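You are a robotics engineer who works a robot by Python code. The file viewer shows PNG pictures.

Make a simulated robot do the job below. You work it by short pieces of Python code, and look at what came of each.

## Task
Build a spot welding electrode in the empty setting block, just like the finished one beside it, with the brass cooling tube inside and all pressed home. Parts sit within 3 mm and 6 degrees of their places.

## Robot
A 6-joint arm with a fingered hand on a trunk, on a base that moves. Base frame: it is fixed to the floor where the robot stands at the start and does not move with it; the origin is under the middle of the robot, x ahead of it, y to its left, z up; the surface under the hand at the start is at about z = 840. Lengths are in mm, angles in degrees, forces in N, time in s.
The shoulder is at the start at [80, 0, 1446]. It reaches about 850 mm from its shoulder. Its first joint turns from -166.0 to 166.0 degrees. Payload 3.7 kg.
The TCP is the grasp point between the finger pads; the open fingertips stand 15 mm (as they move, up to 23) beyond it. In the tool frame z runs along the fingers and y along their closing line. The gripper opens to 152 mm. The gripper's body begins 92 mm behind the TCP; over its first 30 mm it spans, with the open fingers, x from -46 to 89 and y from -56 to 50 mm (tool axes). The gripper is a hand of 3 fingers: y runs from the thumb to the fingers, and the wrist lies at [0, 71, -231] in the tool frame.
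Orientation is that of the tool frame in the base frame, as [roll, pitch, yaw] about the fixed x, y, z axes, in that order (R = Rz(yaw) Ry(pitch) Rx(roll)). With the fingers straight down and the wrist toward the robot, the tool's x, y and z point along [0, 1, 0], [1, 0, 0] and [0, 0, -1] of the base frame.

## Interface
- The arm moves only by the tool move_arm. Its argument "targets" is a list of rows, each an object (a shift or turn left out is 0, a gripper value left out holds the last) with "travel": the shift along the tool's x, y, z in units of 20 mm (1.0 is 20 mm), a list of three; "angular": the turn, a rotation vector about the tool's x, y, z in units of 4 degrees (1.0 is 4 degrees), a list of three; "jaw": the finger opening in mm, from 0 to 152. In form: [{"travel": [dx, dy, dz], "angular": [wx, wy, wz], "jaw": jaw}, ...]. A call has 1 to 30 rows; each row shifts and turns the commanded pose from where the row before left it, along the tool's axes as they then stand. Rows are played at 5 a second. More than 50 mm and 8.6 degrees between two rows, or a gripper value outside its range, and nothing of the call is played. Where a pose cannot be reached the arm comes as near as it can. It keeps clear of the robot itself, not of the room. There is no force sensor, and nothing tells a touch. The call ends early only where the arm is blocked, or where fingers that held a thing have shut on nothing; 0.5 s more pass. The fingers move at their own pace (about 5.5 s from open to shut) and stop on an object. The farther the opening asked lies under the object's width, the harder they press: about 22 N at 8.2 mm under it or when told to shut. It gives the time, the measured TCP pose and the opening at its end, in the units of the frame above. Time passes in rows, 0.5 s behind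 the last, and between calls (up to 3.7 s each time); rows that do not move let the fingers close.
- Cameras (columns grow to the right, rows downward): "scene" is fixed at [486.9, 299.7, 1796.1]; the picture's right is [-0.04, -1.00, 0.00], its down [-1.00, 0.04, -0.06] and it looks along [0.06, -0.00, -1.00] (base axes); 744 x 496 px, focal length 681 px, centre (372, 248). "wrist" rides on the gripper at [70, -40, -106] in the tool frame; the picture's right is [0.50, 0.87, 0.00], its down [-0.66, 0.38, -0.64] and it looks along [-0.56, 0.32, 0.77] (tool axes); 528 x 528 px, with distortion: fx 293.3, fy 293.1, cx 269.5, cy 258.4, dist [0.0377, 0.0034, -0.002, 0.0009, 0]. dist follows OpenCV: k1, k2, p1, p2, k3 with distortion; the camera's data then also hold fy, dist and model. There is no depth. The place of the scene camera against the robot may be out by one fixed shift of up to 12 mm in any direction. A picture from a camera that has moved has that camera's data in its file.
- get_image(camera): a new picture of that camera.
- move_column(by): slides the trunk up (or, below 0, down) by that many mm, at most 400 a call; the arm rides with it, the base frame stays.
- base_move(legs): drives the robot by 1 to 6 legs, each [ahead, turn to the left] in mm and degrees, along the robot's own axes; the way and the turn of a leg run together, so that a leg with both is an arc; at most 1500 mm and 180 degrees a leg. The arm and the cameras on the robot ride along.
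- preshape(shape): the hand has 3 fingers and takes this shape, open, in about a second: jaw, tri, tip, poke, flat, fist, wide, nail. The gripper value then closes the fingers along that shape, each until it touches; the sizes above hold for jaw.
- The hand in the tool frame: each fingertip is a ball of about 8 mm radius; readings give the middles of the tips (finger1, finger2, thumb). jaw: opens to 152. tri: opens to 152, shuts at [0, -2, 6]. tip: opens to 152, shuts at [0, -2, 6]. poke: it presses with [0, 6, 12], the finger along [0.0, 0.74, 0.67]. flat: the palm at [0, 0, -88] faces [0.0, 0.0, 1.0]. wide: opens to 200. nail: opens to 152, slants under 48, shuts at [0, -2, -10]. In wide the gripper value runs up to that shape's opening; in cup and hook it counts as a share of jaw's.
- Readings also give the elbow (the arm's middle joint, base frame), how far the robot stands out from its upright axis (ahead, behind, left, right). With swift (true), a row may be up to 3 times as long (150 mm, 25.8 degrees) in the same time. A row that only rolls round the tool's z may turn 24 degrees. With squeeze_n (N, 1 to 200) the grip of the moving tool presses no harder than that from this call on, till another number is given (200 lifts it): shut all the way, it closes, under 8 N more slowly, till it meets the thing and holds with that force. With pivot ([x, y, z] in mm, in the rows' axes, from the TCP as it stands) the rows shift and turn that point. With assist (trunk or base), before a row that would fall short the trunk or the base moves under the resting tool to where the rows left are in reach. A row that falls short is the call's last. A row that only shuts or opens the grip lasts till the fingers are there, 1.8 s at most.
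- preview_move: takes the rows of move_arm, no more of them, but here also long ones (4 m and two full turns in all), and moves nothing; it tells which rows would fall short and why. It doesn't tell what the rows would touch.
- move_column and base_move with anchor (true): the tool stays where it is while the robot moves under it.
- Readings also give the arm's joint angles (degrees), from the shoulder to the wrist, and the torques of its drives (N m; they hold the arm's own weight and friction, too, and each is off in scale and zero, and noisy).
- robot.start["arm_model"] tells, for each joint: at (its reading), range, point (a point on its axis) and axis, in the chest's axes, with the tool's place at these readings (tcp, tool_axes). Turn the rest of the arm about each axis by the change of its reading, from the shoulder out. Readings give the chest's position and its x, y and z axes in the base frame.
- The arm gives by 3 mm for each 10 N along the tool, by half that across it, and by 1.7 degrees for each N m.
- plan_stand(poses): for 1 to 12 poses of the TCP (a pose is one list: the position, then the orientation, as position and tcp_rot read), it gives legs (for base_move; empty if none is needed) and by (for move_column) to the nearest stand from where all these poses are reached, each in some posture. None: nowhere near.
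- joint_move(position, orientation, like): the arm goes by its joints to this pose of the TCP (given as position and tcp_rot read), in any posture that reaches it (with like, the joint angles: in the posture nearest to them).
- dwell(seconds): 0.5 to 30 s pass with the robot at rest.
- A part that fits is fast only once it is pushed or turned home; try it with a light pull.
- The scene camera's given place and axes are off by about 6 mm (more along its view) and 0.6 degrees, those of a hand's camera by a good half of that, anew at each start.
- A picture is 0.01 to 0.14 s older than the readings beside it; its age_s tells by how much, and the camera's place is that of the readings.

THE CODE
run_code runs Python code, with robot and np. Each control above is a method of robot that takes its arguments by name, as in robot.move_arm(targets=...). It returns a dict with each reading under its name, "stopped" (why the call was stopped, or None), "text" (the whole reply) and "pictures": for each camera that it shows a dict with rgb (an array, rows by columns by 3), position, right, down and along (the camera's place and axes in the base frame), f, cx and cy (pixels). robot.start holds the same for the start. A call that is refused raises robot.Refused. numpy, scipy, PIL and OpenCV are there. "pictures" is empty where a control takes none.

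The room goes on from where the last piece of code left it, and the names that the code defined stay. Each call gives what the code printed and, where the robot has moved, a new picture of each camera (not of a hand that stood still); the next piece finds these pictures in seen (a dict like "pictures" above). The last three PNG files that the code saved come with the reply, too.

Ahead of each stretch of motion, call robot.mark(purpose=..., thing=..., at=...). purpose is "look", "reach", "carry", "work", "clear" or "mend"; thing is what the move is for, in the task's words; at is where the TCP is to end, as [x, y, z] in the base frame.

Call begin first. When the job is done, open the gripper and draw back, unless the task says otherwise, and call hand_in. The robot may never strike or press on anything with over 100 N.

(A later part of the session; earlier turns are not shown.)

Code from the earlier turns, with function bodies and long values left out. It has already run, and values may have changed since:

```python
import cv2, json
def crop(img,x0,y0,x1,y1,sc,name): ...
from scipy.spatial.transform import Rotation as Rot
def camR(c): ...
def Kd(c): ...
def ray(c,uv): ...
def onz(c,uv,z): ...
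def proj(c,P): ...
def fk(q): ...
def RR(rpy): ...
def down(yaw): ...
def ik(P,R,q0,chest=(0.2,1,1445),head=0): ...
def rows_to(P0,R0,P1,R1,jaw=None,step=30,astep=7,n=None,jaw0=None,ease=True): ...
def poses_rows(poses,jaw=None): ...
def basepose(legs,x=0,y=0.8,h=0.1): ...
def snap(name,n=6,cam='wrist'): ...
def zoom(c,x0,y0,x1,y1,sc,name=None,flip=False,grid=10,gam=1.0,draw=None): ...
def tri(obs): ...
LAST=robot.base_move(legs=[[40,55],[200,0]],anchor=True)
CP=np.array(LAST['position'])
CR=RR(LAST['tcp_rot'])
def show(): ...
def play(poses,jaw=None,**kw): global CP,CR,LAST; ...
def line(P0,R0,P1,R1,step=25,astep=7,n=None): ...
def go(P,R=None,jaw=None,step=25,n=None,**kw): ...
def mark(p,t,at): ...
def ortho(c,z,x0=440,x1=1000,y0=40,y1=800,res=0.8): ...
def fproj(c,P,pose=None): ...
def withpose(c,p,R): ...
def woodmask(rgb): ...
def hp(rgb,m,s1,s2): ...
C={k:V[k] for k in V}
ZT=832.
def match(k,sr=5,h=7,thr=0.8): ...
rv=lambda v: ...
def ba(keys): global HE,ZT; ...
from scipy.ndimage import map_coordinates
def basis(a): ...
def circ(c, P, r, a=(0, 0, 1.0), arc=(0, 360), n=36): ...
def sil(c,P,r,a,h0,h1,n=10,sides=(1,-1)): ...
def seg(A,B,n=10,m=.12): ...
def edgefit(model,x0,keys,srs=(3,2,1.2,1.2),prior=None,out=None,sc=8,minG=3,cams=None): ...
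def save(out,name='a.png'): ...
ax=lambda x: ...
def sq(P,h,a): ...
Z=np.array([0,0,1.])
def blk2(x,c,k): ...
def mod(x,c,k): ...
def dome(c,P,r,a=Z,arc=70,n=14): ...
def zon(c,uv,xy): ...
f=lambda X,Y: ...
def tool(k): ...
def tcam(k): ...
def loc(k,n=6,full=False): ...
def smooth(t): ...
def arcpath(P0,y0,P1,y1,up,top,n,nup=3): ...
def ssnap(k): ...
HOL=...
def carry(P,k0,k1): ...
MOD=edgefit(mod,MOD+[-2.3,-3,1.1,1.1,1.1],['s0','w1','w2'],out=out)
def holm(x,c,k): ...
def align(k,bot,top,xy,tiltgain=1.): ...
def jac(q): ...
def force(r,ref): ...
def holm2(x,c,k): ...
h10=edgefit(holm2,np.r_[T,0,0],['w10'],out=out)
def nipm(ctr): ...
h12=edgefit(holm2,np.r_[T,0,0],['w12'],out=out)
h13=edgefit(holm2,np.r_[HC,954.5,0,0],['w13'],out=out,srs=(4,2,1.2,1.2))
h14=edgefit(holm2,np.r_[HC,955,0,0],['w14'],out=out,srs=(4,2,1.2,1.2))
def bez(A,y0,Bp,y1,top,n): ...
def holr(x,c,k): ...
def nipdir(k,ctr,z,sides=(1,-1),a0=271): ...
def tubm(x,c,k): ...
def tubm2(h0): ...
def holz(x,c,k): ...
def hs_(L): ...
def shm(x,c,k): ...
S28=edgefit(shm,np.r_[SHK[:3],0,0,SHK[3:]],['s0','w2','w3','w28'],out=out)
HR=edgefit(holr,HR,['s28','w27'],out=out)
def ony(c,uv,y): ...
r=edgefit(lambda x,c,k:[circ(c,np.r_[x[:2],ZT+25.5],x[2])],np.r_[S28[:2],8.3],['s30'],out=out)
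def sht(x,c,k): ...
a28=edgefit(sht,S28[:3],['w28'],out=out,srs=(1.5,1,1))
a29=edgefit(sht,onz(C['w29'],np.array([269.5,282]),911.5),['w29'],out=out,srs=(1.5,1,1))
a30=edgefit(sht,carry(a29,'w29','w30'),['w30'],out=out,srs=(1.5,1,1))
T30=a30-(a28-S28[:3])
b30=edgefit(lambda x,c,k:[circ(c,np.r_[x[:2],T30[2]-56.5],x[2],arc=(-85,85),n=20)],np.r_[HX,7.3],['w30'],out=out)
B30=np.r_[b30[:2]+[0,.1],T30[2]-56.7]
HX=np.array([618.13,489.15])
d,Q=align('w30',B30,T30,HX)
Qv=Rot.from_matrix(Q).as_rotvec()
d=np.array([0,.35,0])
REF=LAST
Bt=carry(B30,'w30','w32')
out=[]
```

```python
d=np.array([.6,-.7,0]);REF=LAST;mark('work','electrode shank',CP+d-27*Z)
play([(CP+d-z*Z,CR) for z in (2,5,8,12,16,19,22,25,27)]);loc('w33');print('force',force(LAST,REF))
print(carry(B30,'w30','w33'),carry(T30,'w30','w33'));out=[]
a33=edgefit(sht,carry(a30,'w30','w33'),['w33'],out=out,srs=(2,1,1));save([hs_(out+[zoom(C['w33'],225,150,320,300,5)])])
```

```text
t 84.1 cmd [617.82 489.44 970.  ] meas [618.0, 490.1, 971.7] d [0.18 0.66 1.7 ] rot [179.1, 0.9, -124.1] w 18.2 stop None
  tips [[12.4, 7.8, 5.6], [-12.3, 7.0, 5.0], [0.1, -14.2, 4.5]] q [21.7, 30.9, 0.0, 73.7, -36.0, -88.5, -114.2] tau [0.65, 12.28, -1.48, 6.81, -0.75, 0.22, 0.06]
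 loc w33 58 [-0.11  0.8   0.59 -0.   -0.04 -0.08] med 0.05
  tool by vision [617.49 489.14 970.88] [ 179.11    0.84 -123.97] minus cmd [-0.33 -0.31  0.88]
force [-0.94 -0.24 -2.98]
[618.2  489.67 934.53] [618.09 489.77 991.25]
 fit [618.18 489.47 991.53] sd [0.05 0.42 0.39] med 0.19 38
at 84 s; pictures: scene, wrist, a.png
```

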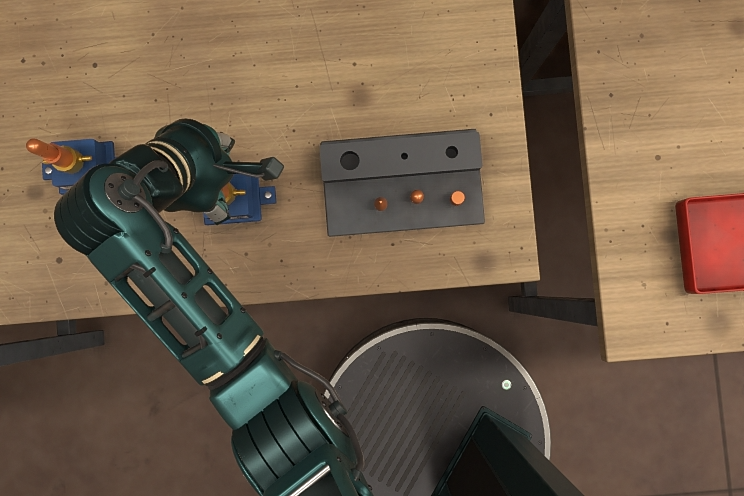

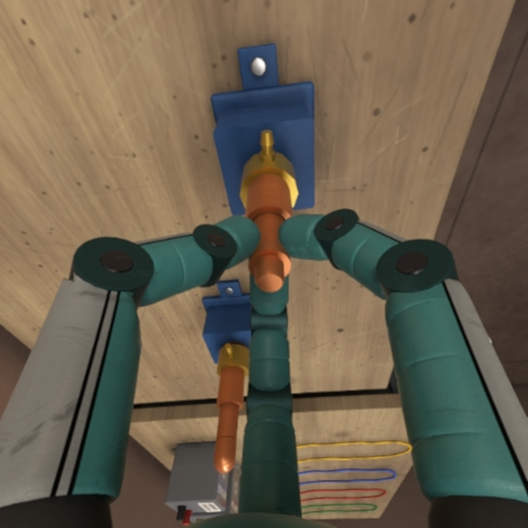

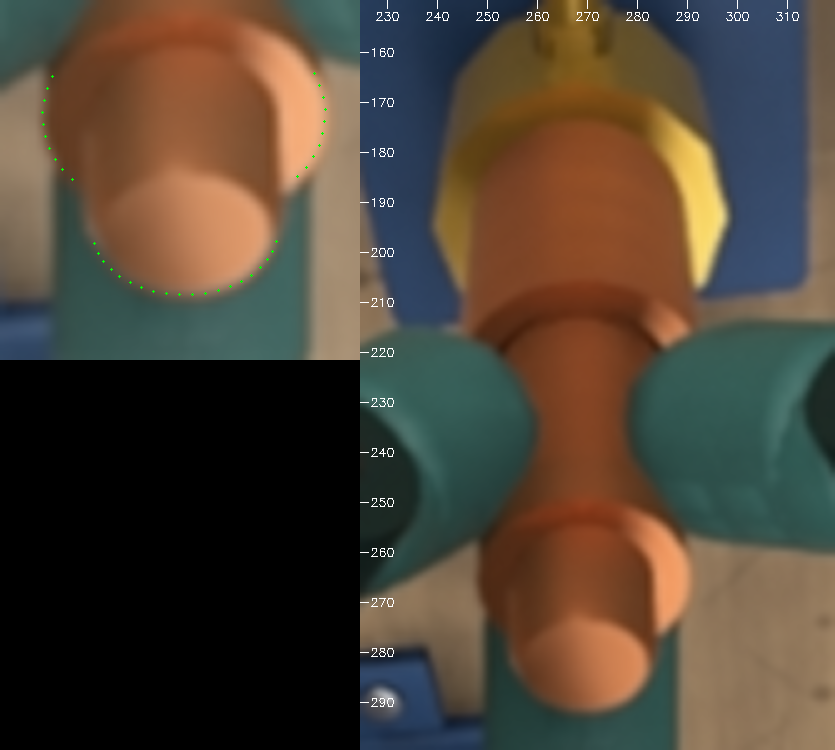

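```python
d=np.array([-.4,-.6,0]);mark('work','electrode shank',CP+d-11*Z)
play([(CP+d*z/11-z*Z,CR) for z in (2,4,6,8,10,11)]);loc('w34');print('force',force(LAST,REF))
print(carry(T30,'w30','w34'));out=[]
def shtop(k,z0,out=None):
    c=C[k];t=C['w30']['rgb'][246:296,250:290].astype(np.float32);res=cv2.matchTemplate(c['rgb'][226:326,235:305].astype(np.float32),t,cv2.TM_CCOEFF_NORMED)
    y,x=np.unravel_index(res.argmax(),res.shape);uv=fproj(C['w30'],a30)+[x-15,y-20];X=ony(c,uv,489.1)
    a=edgefit(sht,X,[k],out=out,srs=(1.5,1,1));print('  top if centred',ony(c,fproj(c,a),488.8));return a
shtop('w33',991);a34=shtop('w34',991,out)
for k in ('w33','w34'): edgefit(holz,np.r_[HX,954.3],[k],prior=lambda x:[(x[2]-954.2)/.02])
save([hs_([zoom(C[k],225,150,320,310,6) for k in ('w33','w34')])])
```

```text
t 85.8 cmd [617.42 488.84 959.  ] meas [618.4, 490.0, 968.4] d [0.98 1.16 9.4 ] rot [179.0, 1.3, -123.9] w 18.9 stop None
  tips [[11.6, 6.8, 3.8], [-11.9, 7.7, 4.5], [0.1, -14.2, 4.5]] q [21.8, 30.8, 0.0, 73.0, -35.8, -87.5, -113.6] tau [1.15, 6.13, -1.23, 1.46, 0.08, -0.16, 0.03]
 loc w34 58 [ 0.45 -0.42 -0.33  0.13  0.01 -0.02] med 0.05
  tool by vision [617.62 489.24 967.98] [ 179.13    1.34 -123.93] minus cmd [0.2  0.39 8.98]
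force [  1.64   0.17 -19.06]
[618.12 489.72 988.36]
 fit [618.18 489.48 991.52] sd [0.05 0.42 0.39] med 0.19 38
  top if centred [618.14 488.8  992.19]
 fit [618.44 489.78 990.46] sd [0.05 0.41 0.37] med 0.15 38
  top if centred [618.37 488.8  991.38]
 fit [618.14 489.09 954.2 ] sd [0.05 0.05 0.02] med 0.1 37
 fit [618.4  489.06 954.2 ] sd [0.05 0.07 0.02] med 0.21 38
at 86 s; pictures: scene, wrist, a.png
```

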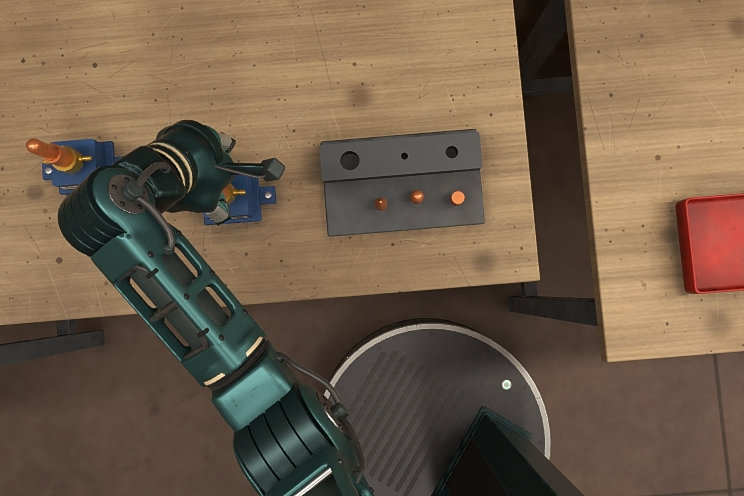

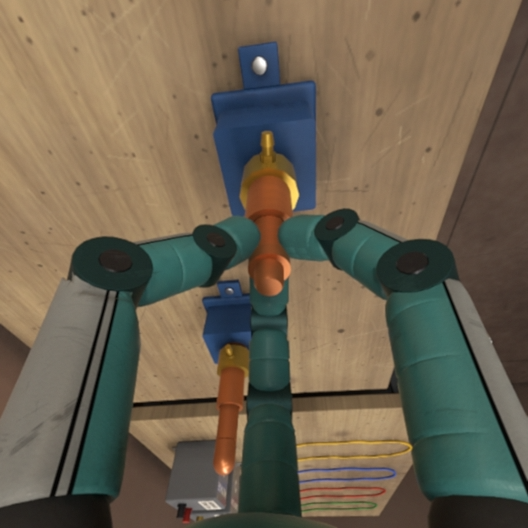

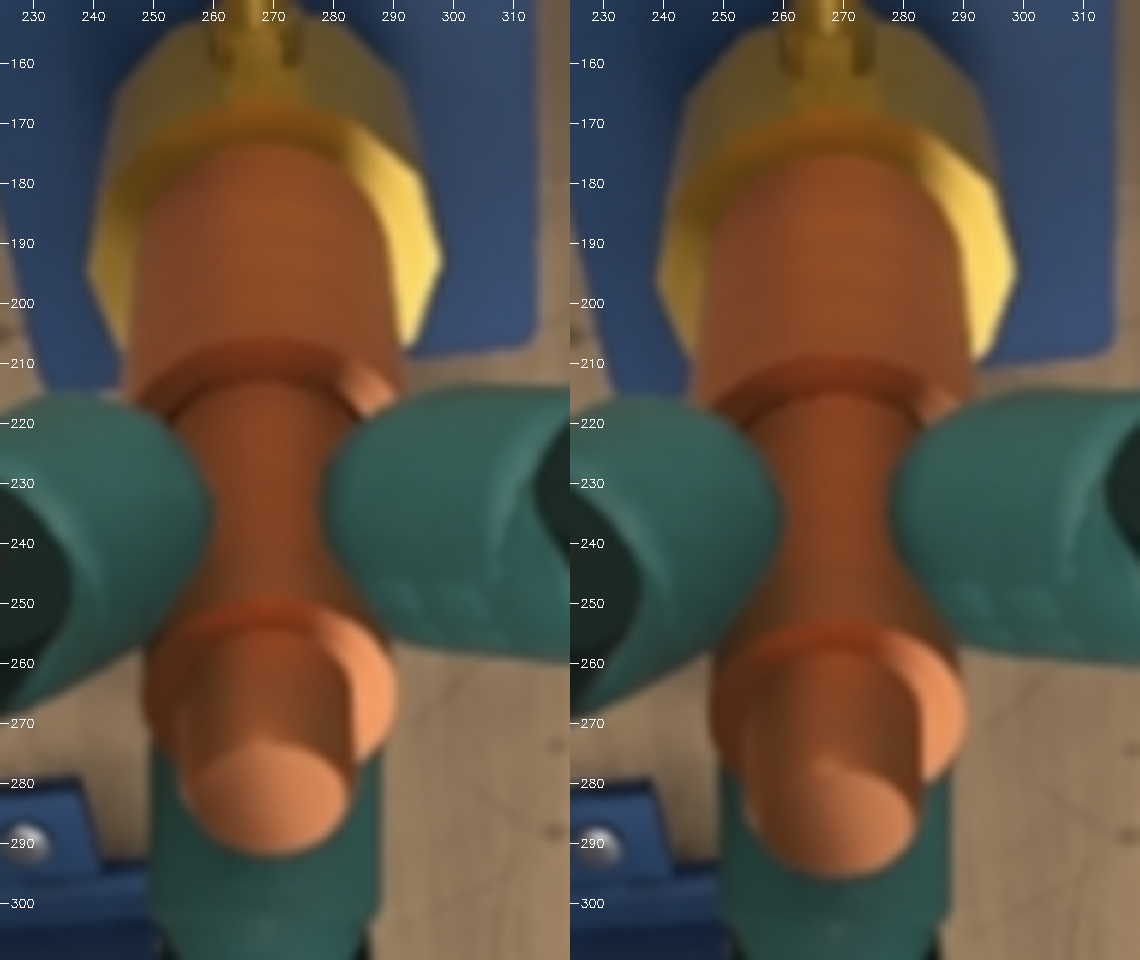

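```python
d=np.array([.4,.4,0]);mark('work','electrode shank',CP+d+14*Z)
play([(CP+d*z/14+z*Z,CR) for z in (4,8,11,14)]);loc('w35');print('force',force(LAST,REF))
a35=shtop('w35',993)
edgefit(holz,np.r_[HX,955.5],['w35'],prior=lambda x:[(x[1]-489.1)/.02])
save([hs_([zoom(C[k],225,110,320,310,5) for k in ('w33','w35')])])
```

```text
t 87.1 cmd [617.82 489.24 973.  ] meas [618.6, 489.3, 970.8] d [ 0.78  0.06 -2.2 ] rot [178.7, 0.7, -124.0] w 18.6 stop None
  tips [[11.6, 6.8, 3.8], [-11.7, 6.7, 5.8], [0.1, -14.2, 4.5]] q [22.0, 30.9, 0.0, 73.8, -35.6, -88.6, -114.5] tau [0.75, 16.82, -1.14, 9.3, -1.3, 0.56, 0.09]
 loc w35 56 [-0.15  0.55 -0.39  0.1   0.04  0.02] med 0.05
  tool by vision [618.28 488.29 970.06] [ 178.72    0.65 -123.97] minus cmd [ 0.45 -0.95 -2.94]
force [-0.41 -0.17  5.65]
 fit [619.21 488.4  990.8 ] sd [0.05 0.47 0.44] med 0.19 38
  top if centred [619.23 488.8  990.41]
 fit [619.09 489.1  952.34] sd [0.06 0.02 0.1 ] med 0.2 37
at 87 s; pictures: scene, wrist, a.png
```

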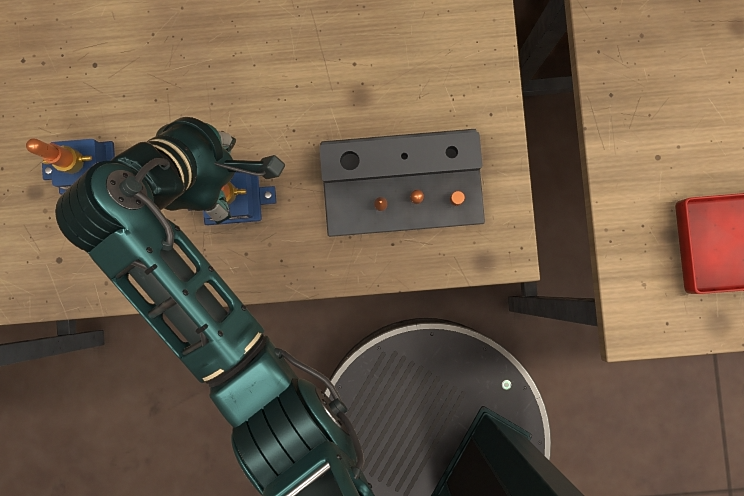

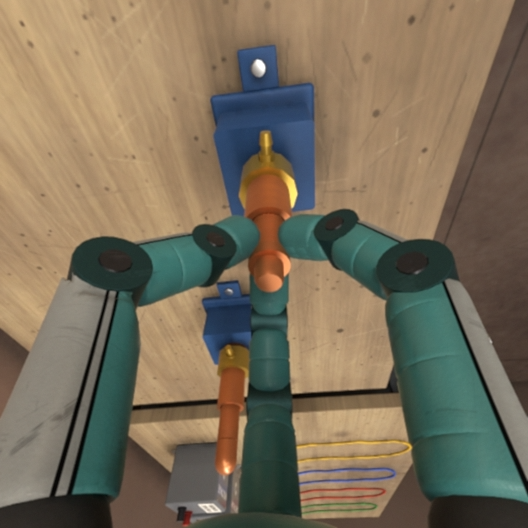

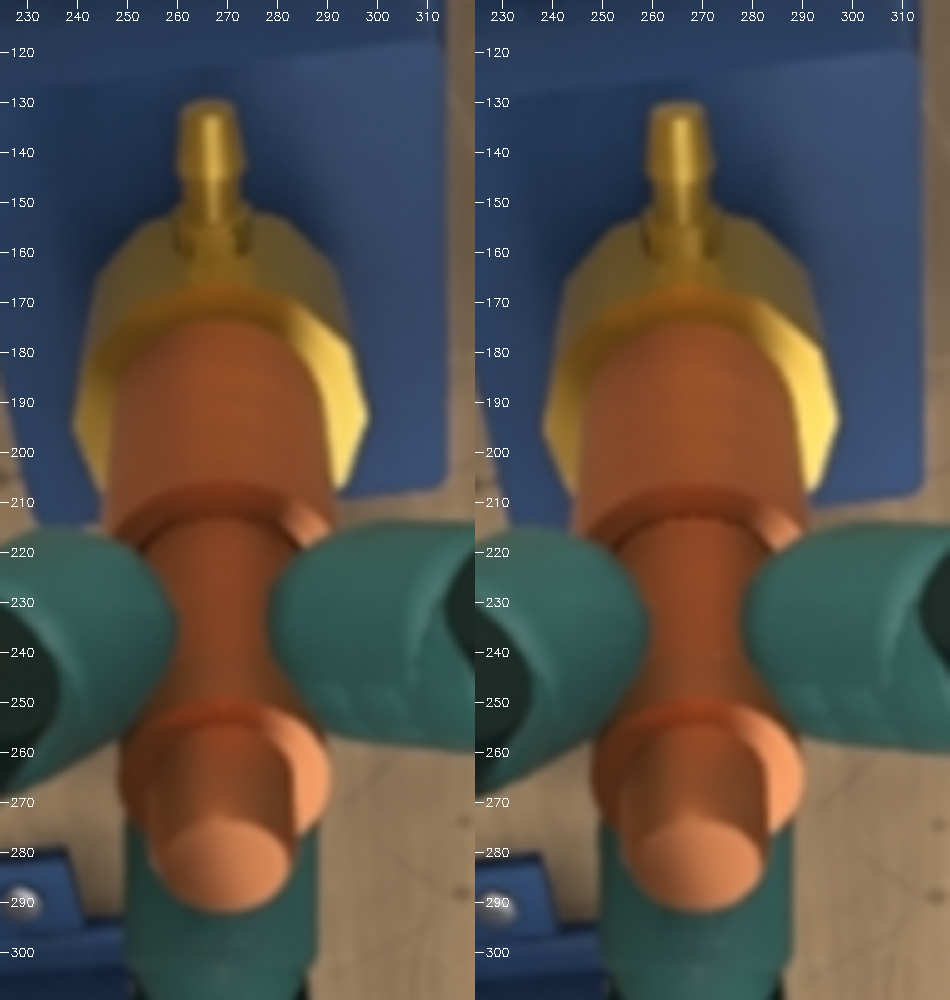

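```python
for k,h in (('w10',h10),('w12',h12),('w13',h13),('w14',h14),('w15',HR)):
    c0=h[:3]-44.2*ax(h[3:5]);print(k,nipdir(k,c0[:2],c0[2],sides=(1,)))
print('w33',nipdir('w33',[618.15,489.1],910,sides=(1,)),'w35',nipdir('w35',[618.65,488.6],910,sides=(1,)))
mark('work','electrode holder',CP-3*Z)
piv=np.r_[CP[:2]+[.6,.3],CP[2]]
ps=[]
for a,dz in ((1,1),(2.5,1.4),(4,1.6),(4.4,2.2),(4.4,3.5)):
    Q=rv([0,0,a]);ps.append((piv+Q@(CP-piv)+[-.3,.3,-dz],Q@CR))
play(ps);loc('w36');ssnap('s36')
h=edgefit(holz,np.r_[HX,954.3],['w36'],prior=lambda x:[(x[2]-954.2)/.02]);a36=shtop('w36',991)
c0=(h[:2]+[618.3,488.9])/2
print(nipdir('w36',c0,910,sides=(1,)),nipdir('s36',c0,910,sides=(1,)))
save([hs_([zoom(C['w36'],205,30,335,310,3.5),zoom(C['s36'],190,160,285,235,10)])])
```

```text
w10 269.43813489005834
w12 269.7208432115509
w13 269.3976575080243
w14 268.8940930765203
w15 269.10994635208607
w33 267.7246459542365 w35 268.8257869633757
t 88.6 cmd [617.55 489.5  969.5 ] meas [619.1, 489.7, 970.5] d [1.55 0.2  1.  ] rot [178.9, 1.3, -119.7] w 18.6 stop None
  tips [[11.6, 6.8, 3.8], [-11.7, 6.7, 5.8], [0.1, -14.2, 4.5]] q [22.2, 29.7, 0.0, 75.6, -34.3, -86.2, -118.1] tau [0.81, 14.02, -1.27, 7.75, -0.97, 0.49, 0.1]
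 loc w36 52 [-0.12 -0.96 -0.66  0.05 -0.02 -0.  ] med 0.05
  tool by vision [617.72 489.1  969.62] [ 178.95    1.22 -119.68] minus cmd [ 0.17 -0.4   0.12]
 fit [618.47 488.94 954.2 ] sd [0.05 0.05 0.02] med 0.1 39
 fit [618.6  489.31 990.65] sd [0.04 0.52 0.46] med 0.22 38
  top if centred [618.61 488.8  991.13]
272.04002697130534 271.6793362701011
at 89 s; pictures: scene, wrist, a.png
```

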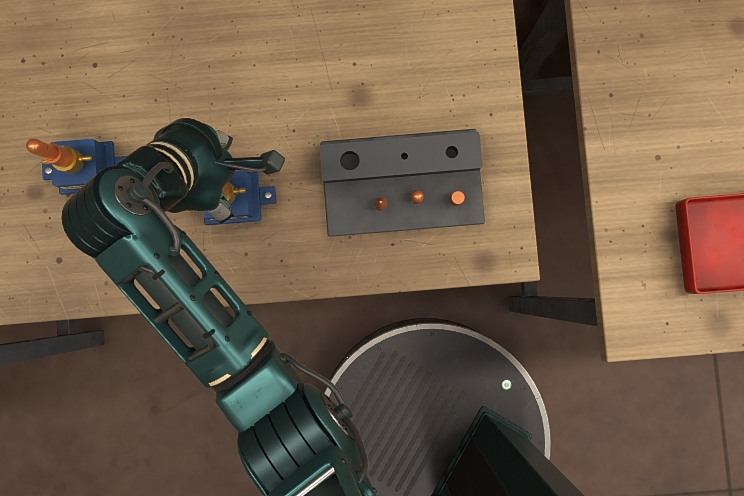

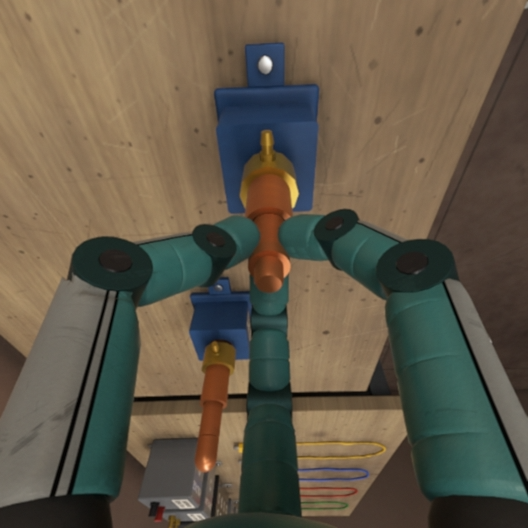

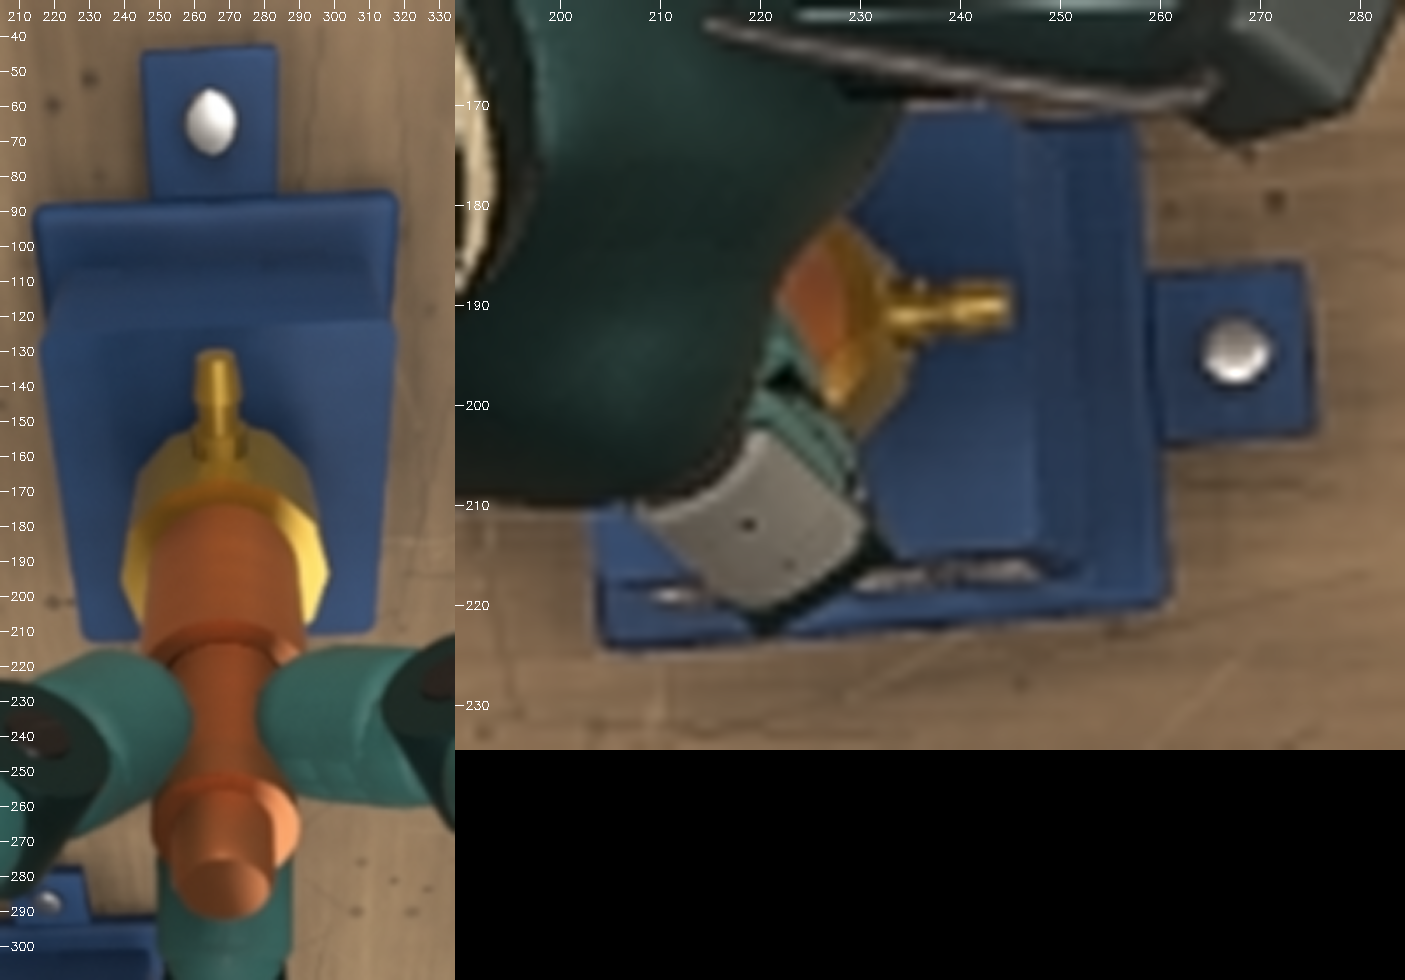

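```python
out=[]
def mod3(x,c,k):
    P=lambda z:np.r_[x[:2],z]
    return [sil(c,P(x[2]),12.42,Z,-25,-3),circ(c,P(x[3]),12.42,arc=(-70,70),n=12),sil(c,P(x[2]),9.05,Z,22,38),dome(c,P(x[4]),x[5]),circ(c,P(x[2]),12.42,arc=(-100,100),n=16)]
M3=edgefit(mod3,np.r_[MOD,9],['s0','w18','w20','w22','w33','w36'],out=out,srs=(1.5,1,1))
row=[]
for k in ('w22','w33','w36'):
    c=C[k];zs=np.arange(945,1010,.2);pr=[]
    for z in zs:
        u=fproj(c,circ(c,np.r_[M3[:2],z],9.05,arc=(-45,45),n=15)[0]);pr.append(map_coordinates(c['rgb'][...,0],[u[:,1],u[:,0]],order=3).mean())
    pr=np.array(pr);m=(zs>972)&(zs<988);hpf=pr-cv2.GaussianBlur(pr[:,None],(1,41),8)[:,0];print(k,'seam',zs[m][hpf[m].argmin()])
    a,b=fproj(c,np.r_[M3[:2],965]).astype(int);row.append(zoom(c,a-28,b-55,a+28,b+65,7,flip=True))
out.append(hs_(row+[zoom(C['w28'],335,165,430,360,4.3,flip=True)]))
CAP=edgefit(lambda x,c,k:[dome(c,x[:3],x[3],arc=85),circ(c,x[:3]-x[4]*Z,x[3],arc=(-80,80),n=14),sil(c,x[:3],x[3],Z,-12,-2,n=5)],np.r_[608.0,229.8,866,9,15],['s0','w3','w16','w17','w28'],out=out,srs=(2,1.2,1))
save(out)
```

```text
fit [669.73 691.5  955.59 920.13 996.69   8.61] sd [0.04 0.14 0.11 0.11 0.17 0.12] med 0.2 449
w22 seam 982.2000000000085
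w33 seam 982.2000000000085
w36 seam 982.0000000000084
 fit [608.6  229.7  865.99   8.88  14.21] sd [0.04 0.05 0.14 0.03 0.19] med 0.11 168
at 89 s; pictures: none, as the robot has not moved
```

View /workdir/runs/start0/a.png

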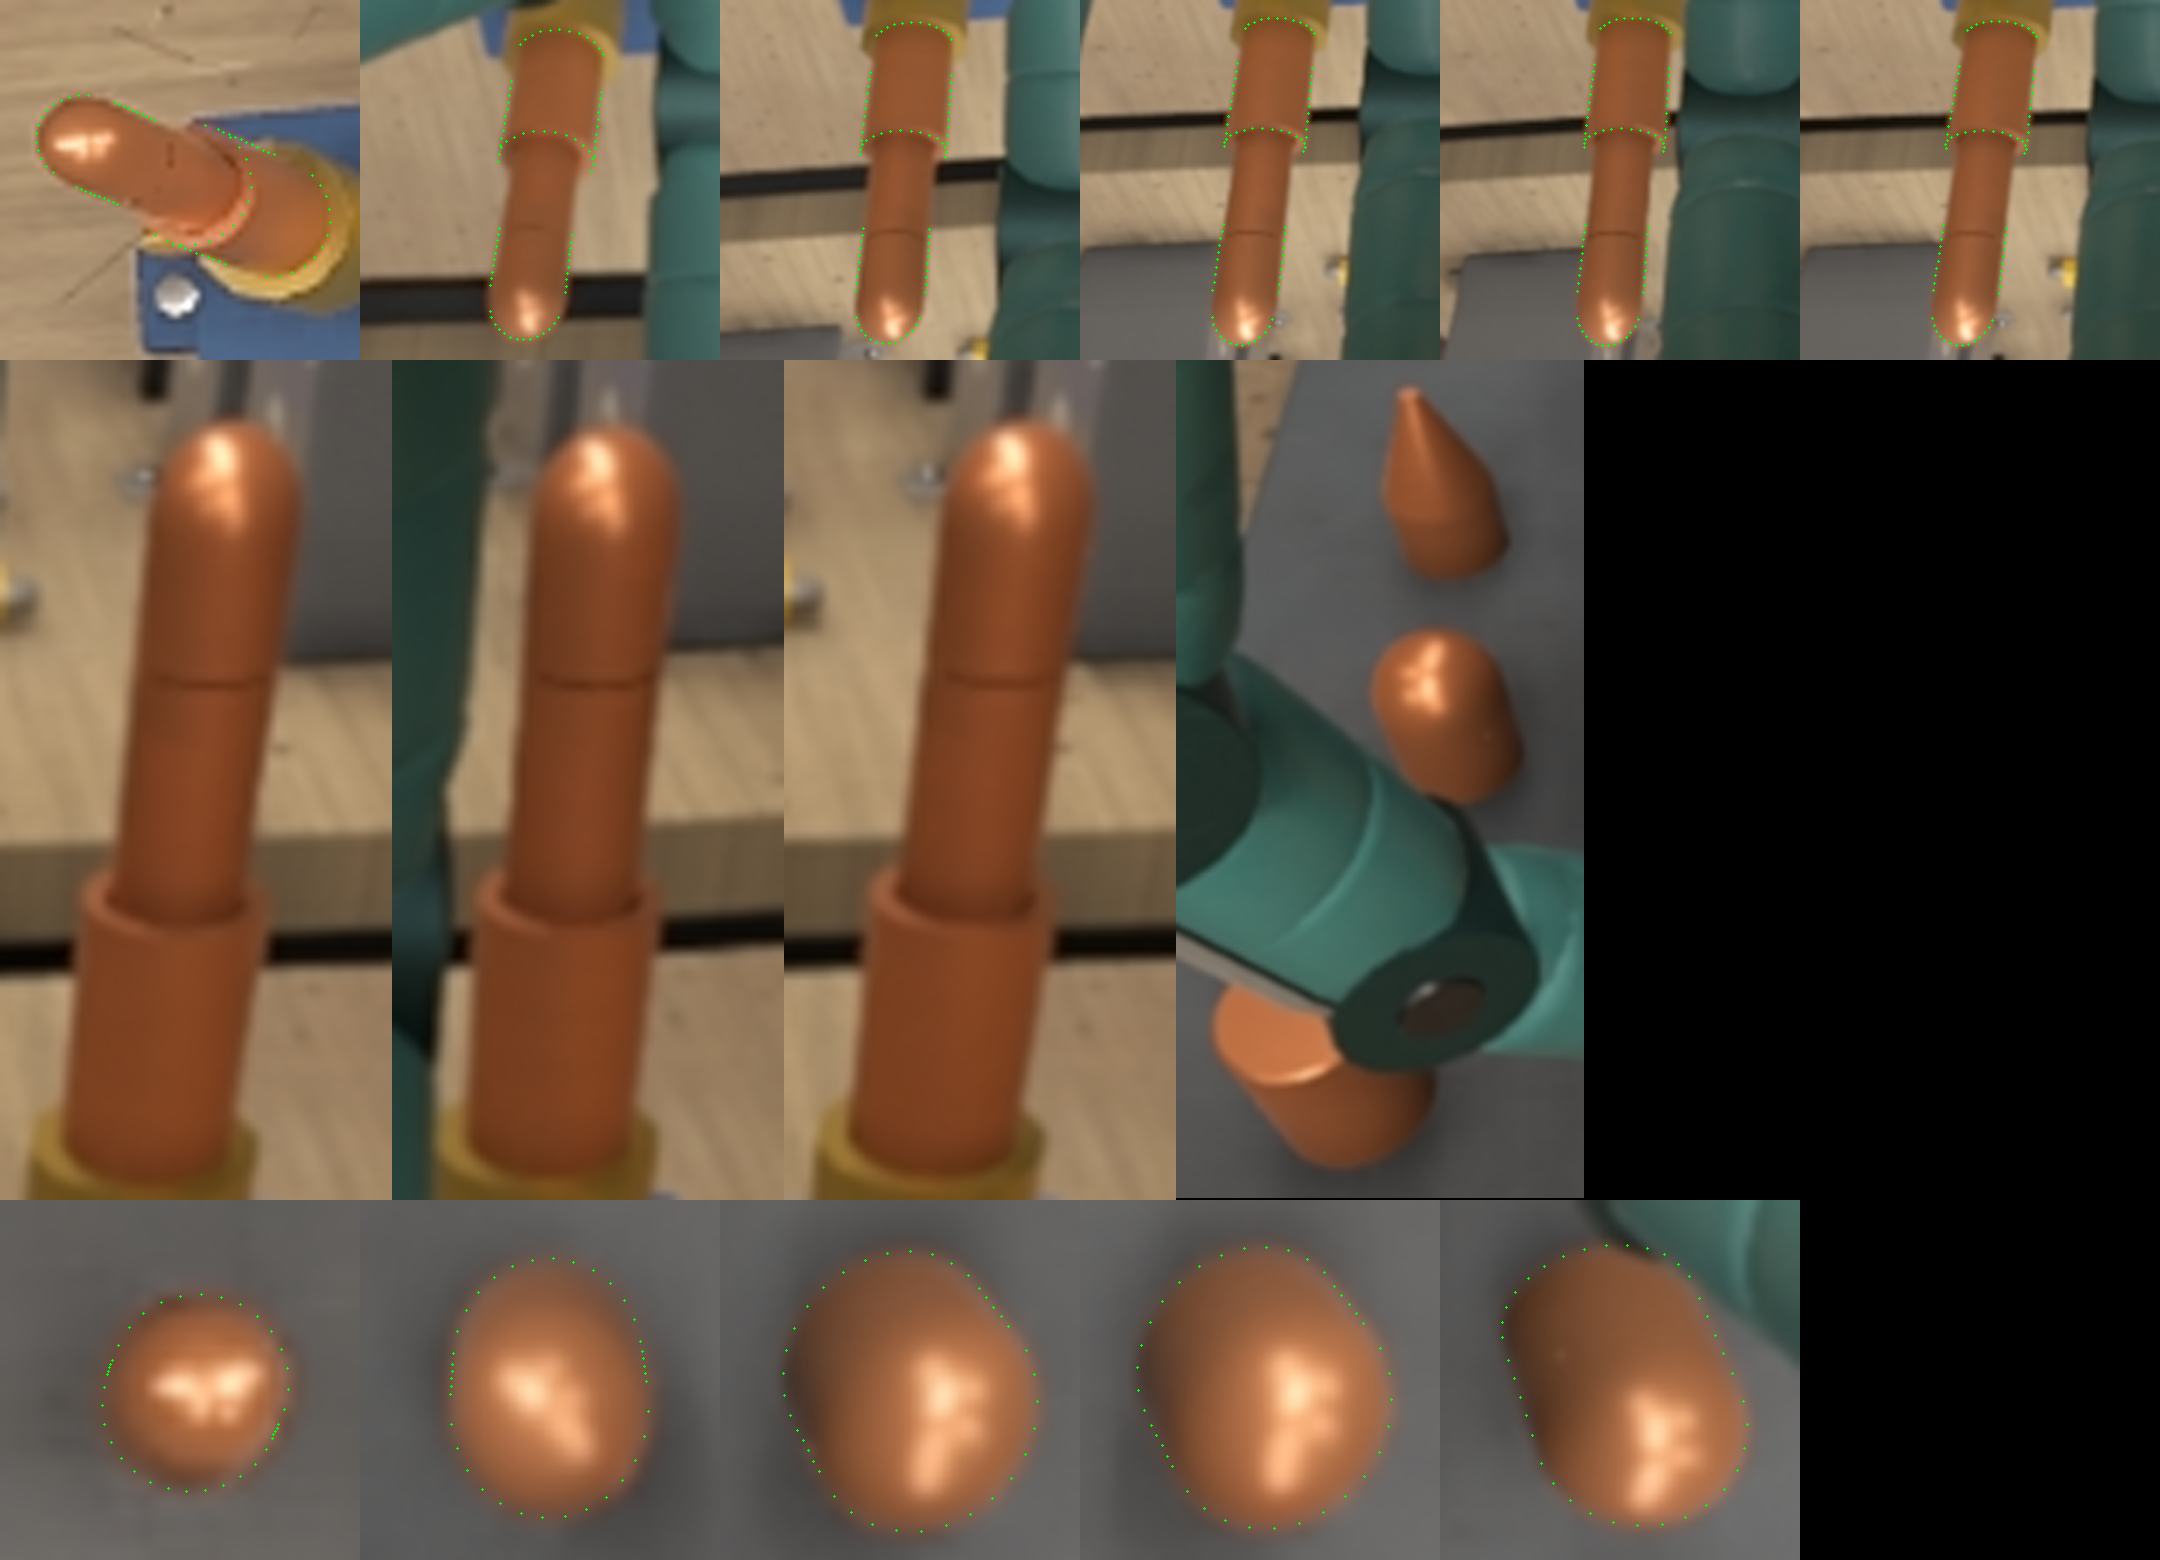

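```python
print('step edge',onz(C['s0'],np.array([[310+650/7-.5,115+414/7-.5]]),871))
mark('clear','electrode shank',CP+46*Z)
play([(CP,CR)]+[(CP+z*Z,CR) for z in (4,13,28,46)],jaw=34);loc('w37')
tgt=np.r_[CAP[:2]+[-.6,2.2],866]
ps=bez(CP,240,tgt+45*Z,212,1035,16)+[(tgt+z*Z,down(212)) for z in (28,15,6,2,0)]
pv=robot.preview_move(targets=poses_rows([(CP,CR)]+ps))['text'];print(pv)
if 'short' not in pv:
    mark('reach','dome cap',tgt)
    play(ps,jaw=31);loc('w38');ssnap('s38');out=[]
    def capm(x,c,k): return [dome(c,x[:3],8.9,arc=85),circ(c,x[:3]-14.3*Z,8.9,arc=(-80,80),n=14),sil(c,x[:3],8.9,Z,-12,-2,n=5)]
    c38=edgefit(capm,CAP[:3],['w38'],out=out,prior=lambda x:[(x[2]-CAP[2])/.05])
    p,R=tool('w38');print('cap in tool',R.T@(c38-p),R.T@(CAP[:3]-p))
    save([hs_(out+[zoom(C['s38'],180,160,285,235,9)])])
```

```text
step edge [[639.24 248.47 871.  ]]
t 90.9 cmd [ 617.55  489.5  1015.5 ] meas [620.7, 490.1, 1016.5] d [3.15 0.6  1.  ] rot [178.8, 0.8, -119.7] w 35.0 stop None
  tips [[21.7, 14.1, 5.9], [-21.2, 11.9, 6.0], [-0.8, -25.0, 6.2]] q [22.1, 32.1, 0.0, 81.6, -34.4, -93.6, -123.1] tau [0.61, 13.96, -1.26, 6.95, -0.78, 0.45, 0.07]
 loc w37 58 [-1.86 -0.32  0.03  0.02 -0.03  0.01] med 0.05
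  tool by vision [ 618.77  489.69 1016.29] [ 178.83    0.73 -119.69] minus cmd [1.22 0.19 0.79]
every row is in reach
fingertips at the last pose, as now bent (base frame): [[583.0, 231.0, 860.0], [620.0, 253.0, 860.0], [622.0, 211.0, 860.0]]
t 95.3 cmd [608.  231.9 866. ] meas [609.2, 232.9, 865.6] d [ 1.2  1.  -0.4] rot [-179.7, -0.2, -148.0] w 30.2 stop None
  tips [[21.5, 12.2, 6.4], [-19.8, 12.3, 5.9], [0.1, -23.4, 5.7]] q [51.2, 16.2, 0.0, 74.6, -37.2, -74.4, -110.7] tau [0.91, 11.0, -1.33, 7.35, -0.9, 0.38, 0.08]
 loc w38 37 [-0.23 -0.92 -1.07  0.02  0.02 -0.04] med 0.06
  tool by vision [608.87 232.43 865.46] [-179.72   -0.14 -147.95] minus cmd [ 0.86  0.53 -0.54]
 fit [608.74 229.81 866.03] sd [0.05 0.07 0.08] med 0.18 39
cap in tool [ 1.5  -2.15 -0.55] [ 1.67 -2.18 -0.52]
at 95 s; pictures: scene, wrist, a.png
```

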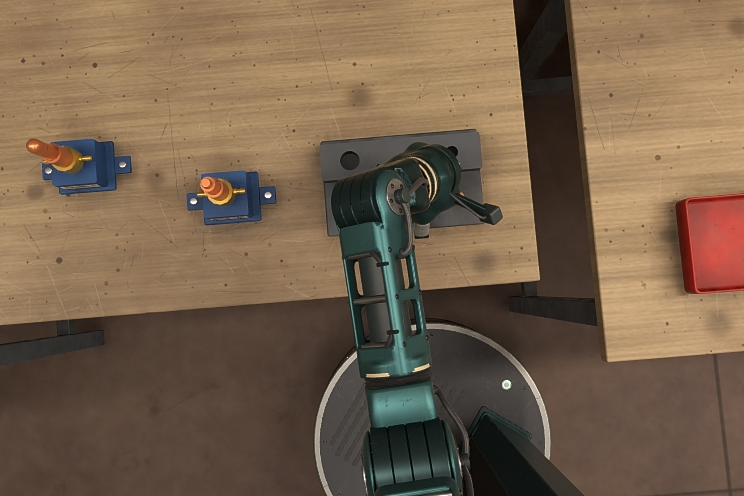

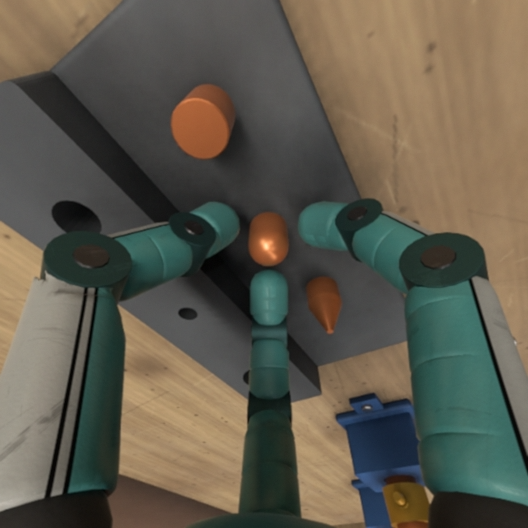

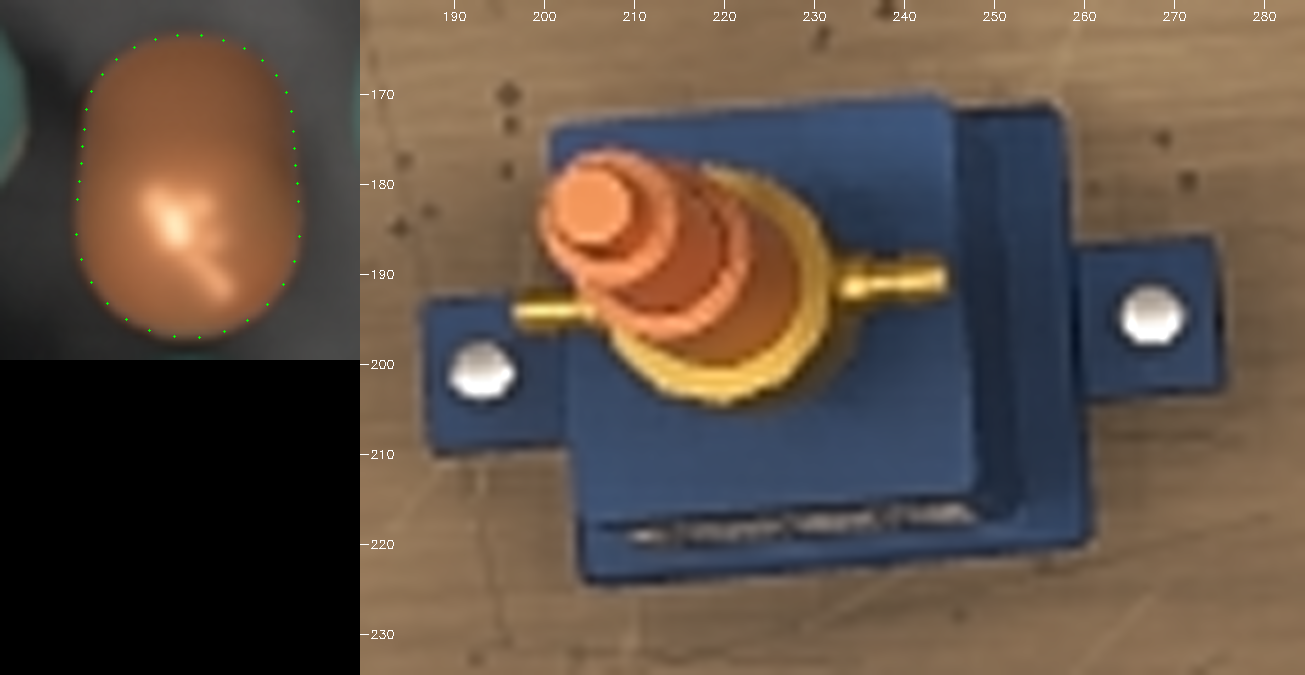

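```python
d=CR@np.array([.95,-1.1,4.3]);REF=LAST;mark('reach','dome cap',CP+d)
play([(CP+d*.6,CR),(CP+d,CR),(CP+d,CR),(CP+d,CR)],jaw=[31,31,26,5]);loc('w39');print('force',force(LAST,REF))
out=[]
ST=edgefit(lambda x,c,k:shm(np.r_[x,S28[5:]],c,k)[:2]+[circ(c,x[:3]-36.6*ax(x[3:5]),HOL[3],ax(x[3:5]),arc=(-100,100),n=20),circ(c,x[:3]-71*ax(x[3:5]),HOL[3],ax(x[3:5]),arc=(-60,60),n=12)],np.r_[618.3,489.2,990.8,0,0],['s38','w37'],out=out,srs=(1.5,1,1))
print(nipdir('s38',[618.3,489.],910))
save([hs_(out),hs_([zoom(C[k],215,190,325,290,7) for k in ('w38','w39')])])
```

```text
t 97.1 cmd [607.78 230.46 861.7 ] meas [607.9, 231.4, 861.3] d [ 0.12  0.94 -0.4 ] rot [-179.7, -0.1, -148.0] w 21.0 stop None
  tips [[10.8, 5.4, 3.5], [-12.1, 6.7, 4.5], [-0.2, -15.0, 5.5]] q [51.6, 16.1, 0.0, 73.8, -37.3, -73.4, -110.4] tau [0.86, 10.84, -1.27, 6.99, -0.87, 0.28, 0.07]
 loc w39 40 [ 0.41 -1.11 -0.18  0.1   0.06 -0.04] med 0.08
  tool by vision [608.16 229.89 860.9 ] [-179.73   -0.11 -147.95] minus cmd [ 0.37 -0.58 -0.8 ]
force [ 0.09  0.06 -0.78]
 fit [617.69 488.73 991.98  -0.05   0.11] sd [0.05 0.14 0.24 0.1  0.1 ] med 0.2 139
272.4673512074298
at 97 s; pictures: scene, wrist, a.png
```

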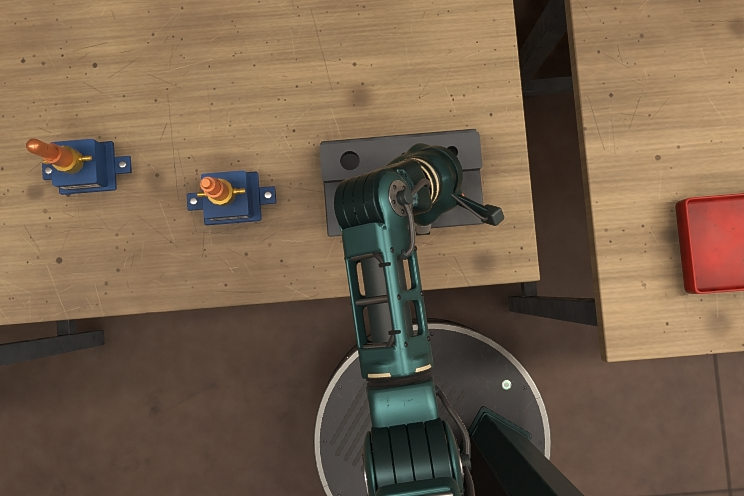

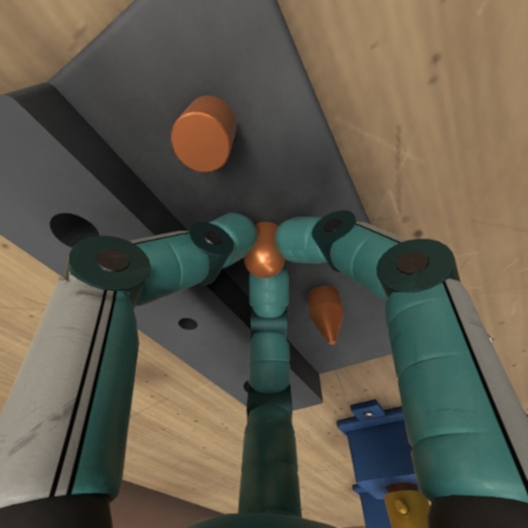

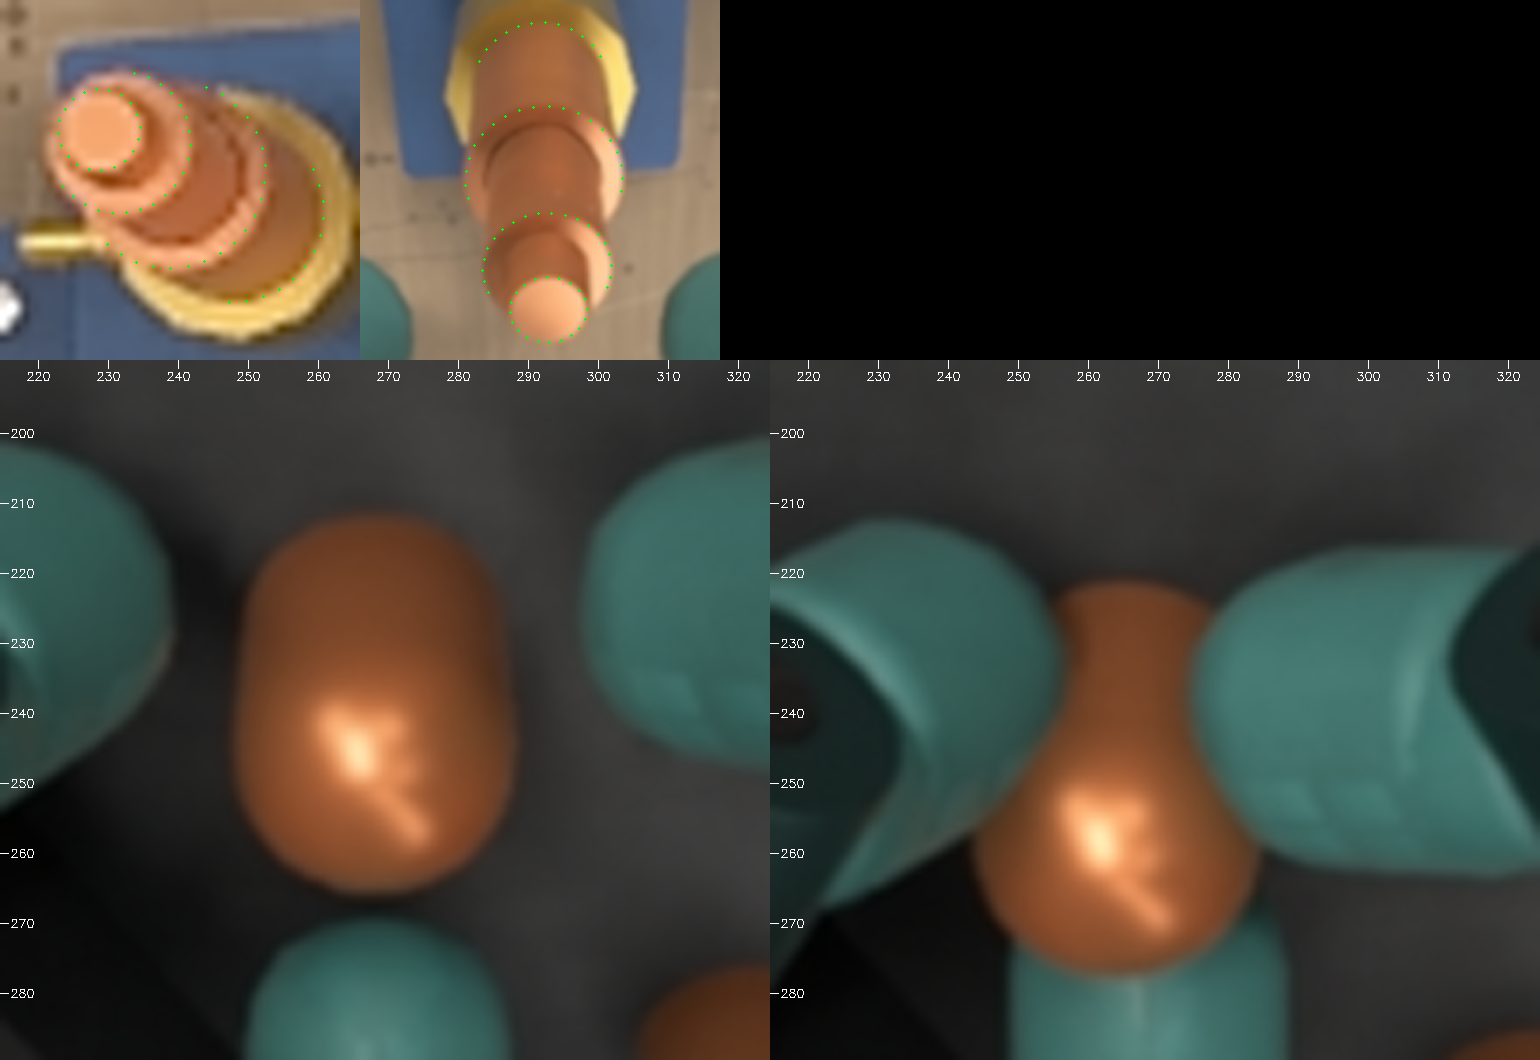

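```python
tgt=np.r_[ST[:2]+[-1.5,1.5],1009];mark('carry','dome cap',tgt)
play([(CP+z*Z,CR) for z in (3,9,17,25)]);loc('w40');out=[]
def capg(x,c,k):
    a=ax(x[3:5]);return [dome(c,x[:3],8.9,a,arc=80,n=24),circ(c,x[:3]-14.3*a,8.9,a,arc=(-28,32),n=12)]
c38=edgefit(capg,np.r_[CAP[:3],0,0],['w38'],out=out,srs=(1.5,1,1))
c39=edgefit(capg,np.r_[onz(C['w39'],np.array([264,257]),867.),0,0],['w39'],out=out,srs=(1.5,1,1))
c40=edgefit(capg,np.r_[carry(c39[:3],'w39','w40'),c39[3:]],['w40'],out=out)
save([hs_(out),hs_([zoom(C[k],215,190,325,290,7) for k in ('w39','w40')])])
```

```text
t 98.4 cmd [607.78 230.46 886.7 ] meas [608.2, 230.7, 887.4] d [0.42 0.24 0.7 ] rot [-179.7, -0.1, -147.9] w 20.4 stop None
  tips [[10.2, 5.8, 3.4], [-12.5, 7.4, 4.5], [-0.2, -15.0, 5.5]] q [51.4, 15.8, 0.0, 79.9, -36.4, -78.0, -113.9] tau [1.24, 11.12, -1.37, 6.79, -0.83, 0.23, -0.01]
 loc w40 47 [-0.18 -0.03 -1.48 -0.04  0.   -0.04] med 0.07
  tool by vision [608.42 230.83 886.6 ] [-179.69   -0.08 -147.93] minus cmd [ 0.64  0.37 -0.1 ]
 fit [608.45 229.39 866.74  -0.57  -0.07] sd [0.39 0.72 0.91 1.23 1.63] med 0.09 36
 fit [609.51 226.69 869.18   1.09  -1.56] sd [0.39 0.67 0.79 1.23 1.58] med 0.08 36
 fit [610.32 227.81 894.81   1.66  -0.48] sd [0.49 0.83 0.98 1.54 1.98] med 0.17 36
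at 98 s; pictures: scene, wrist, a.png
```

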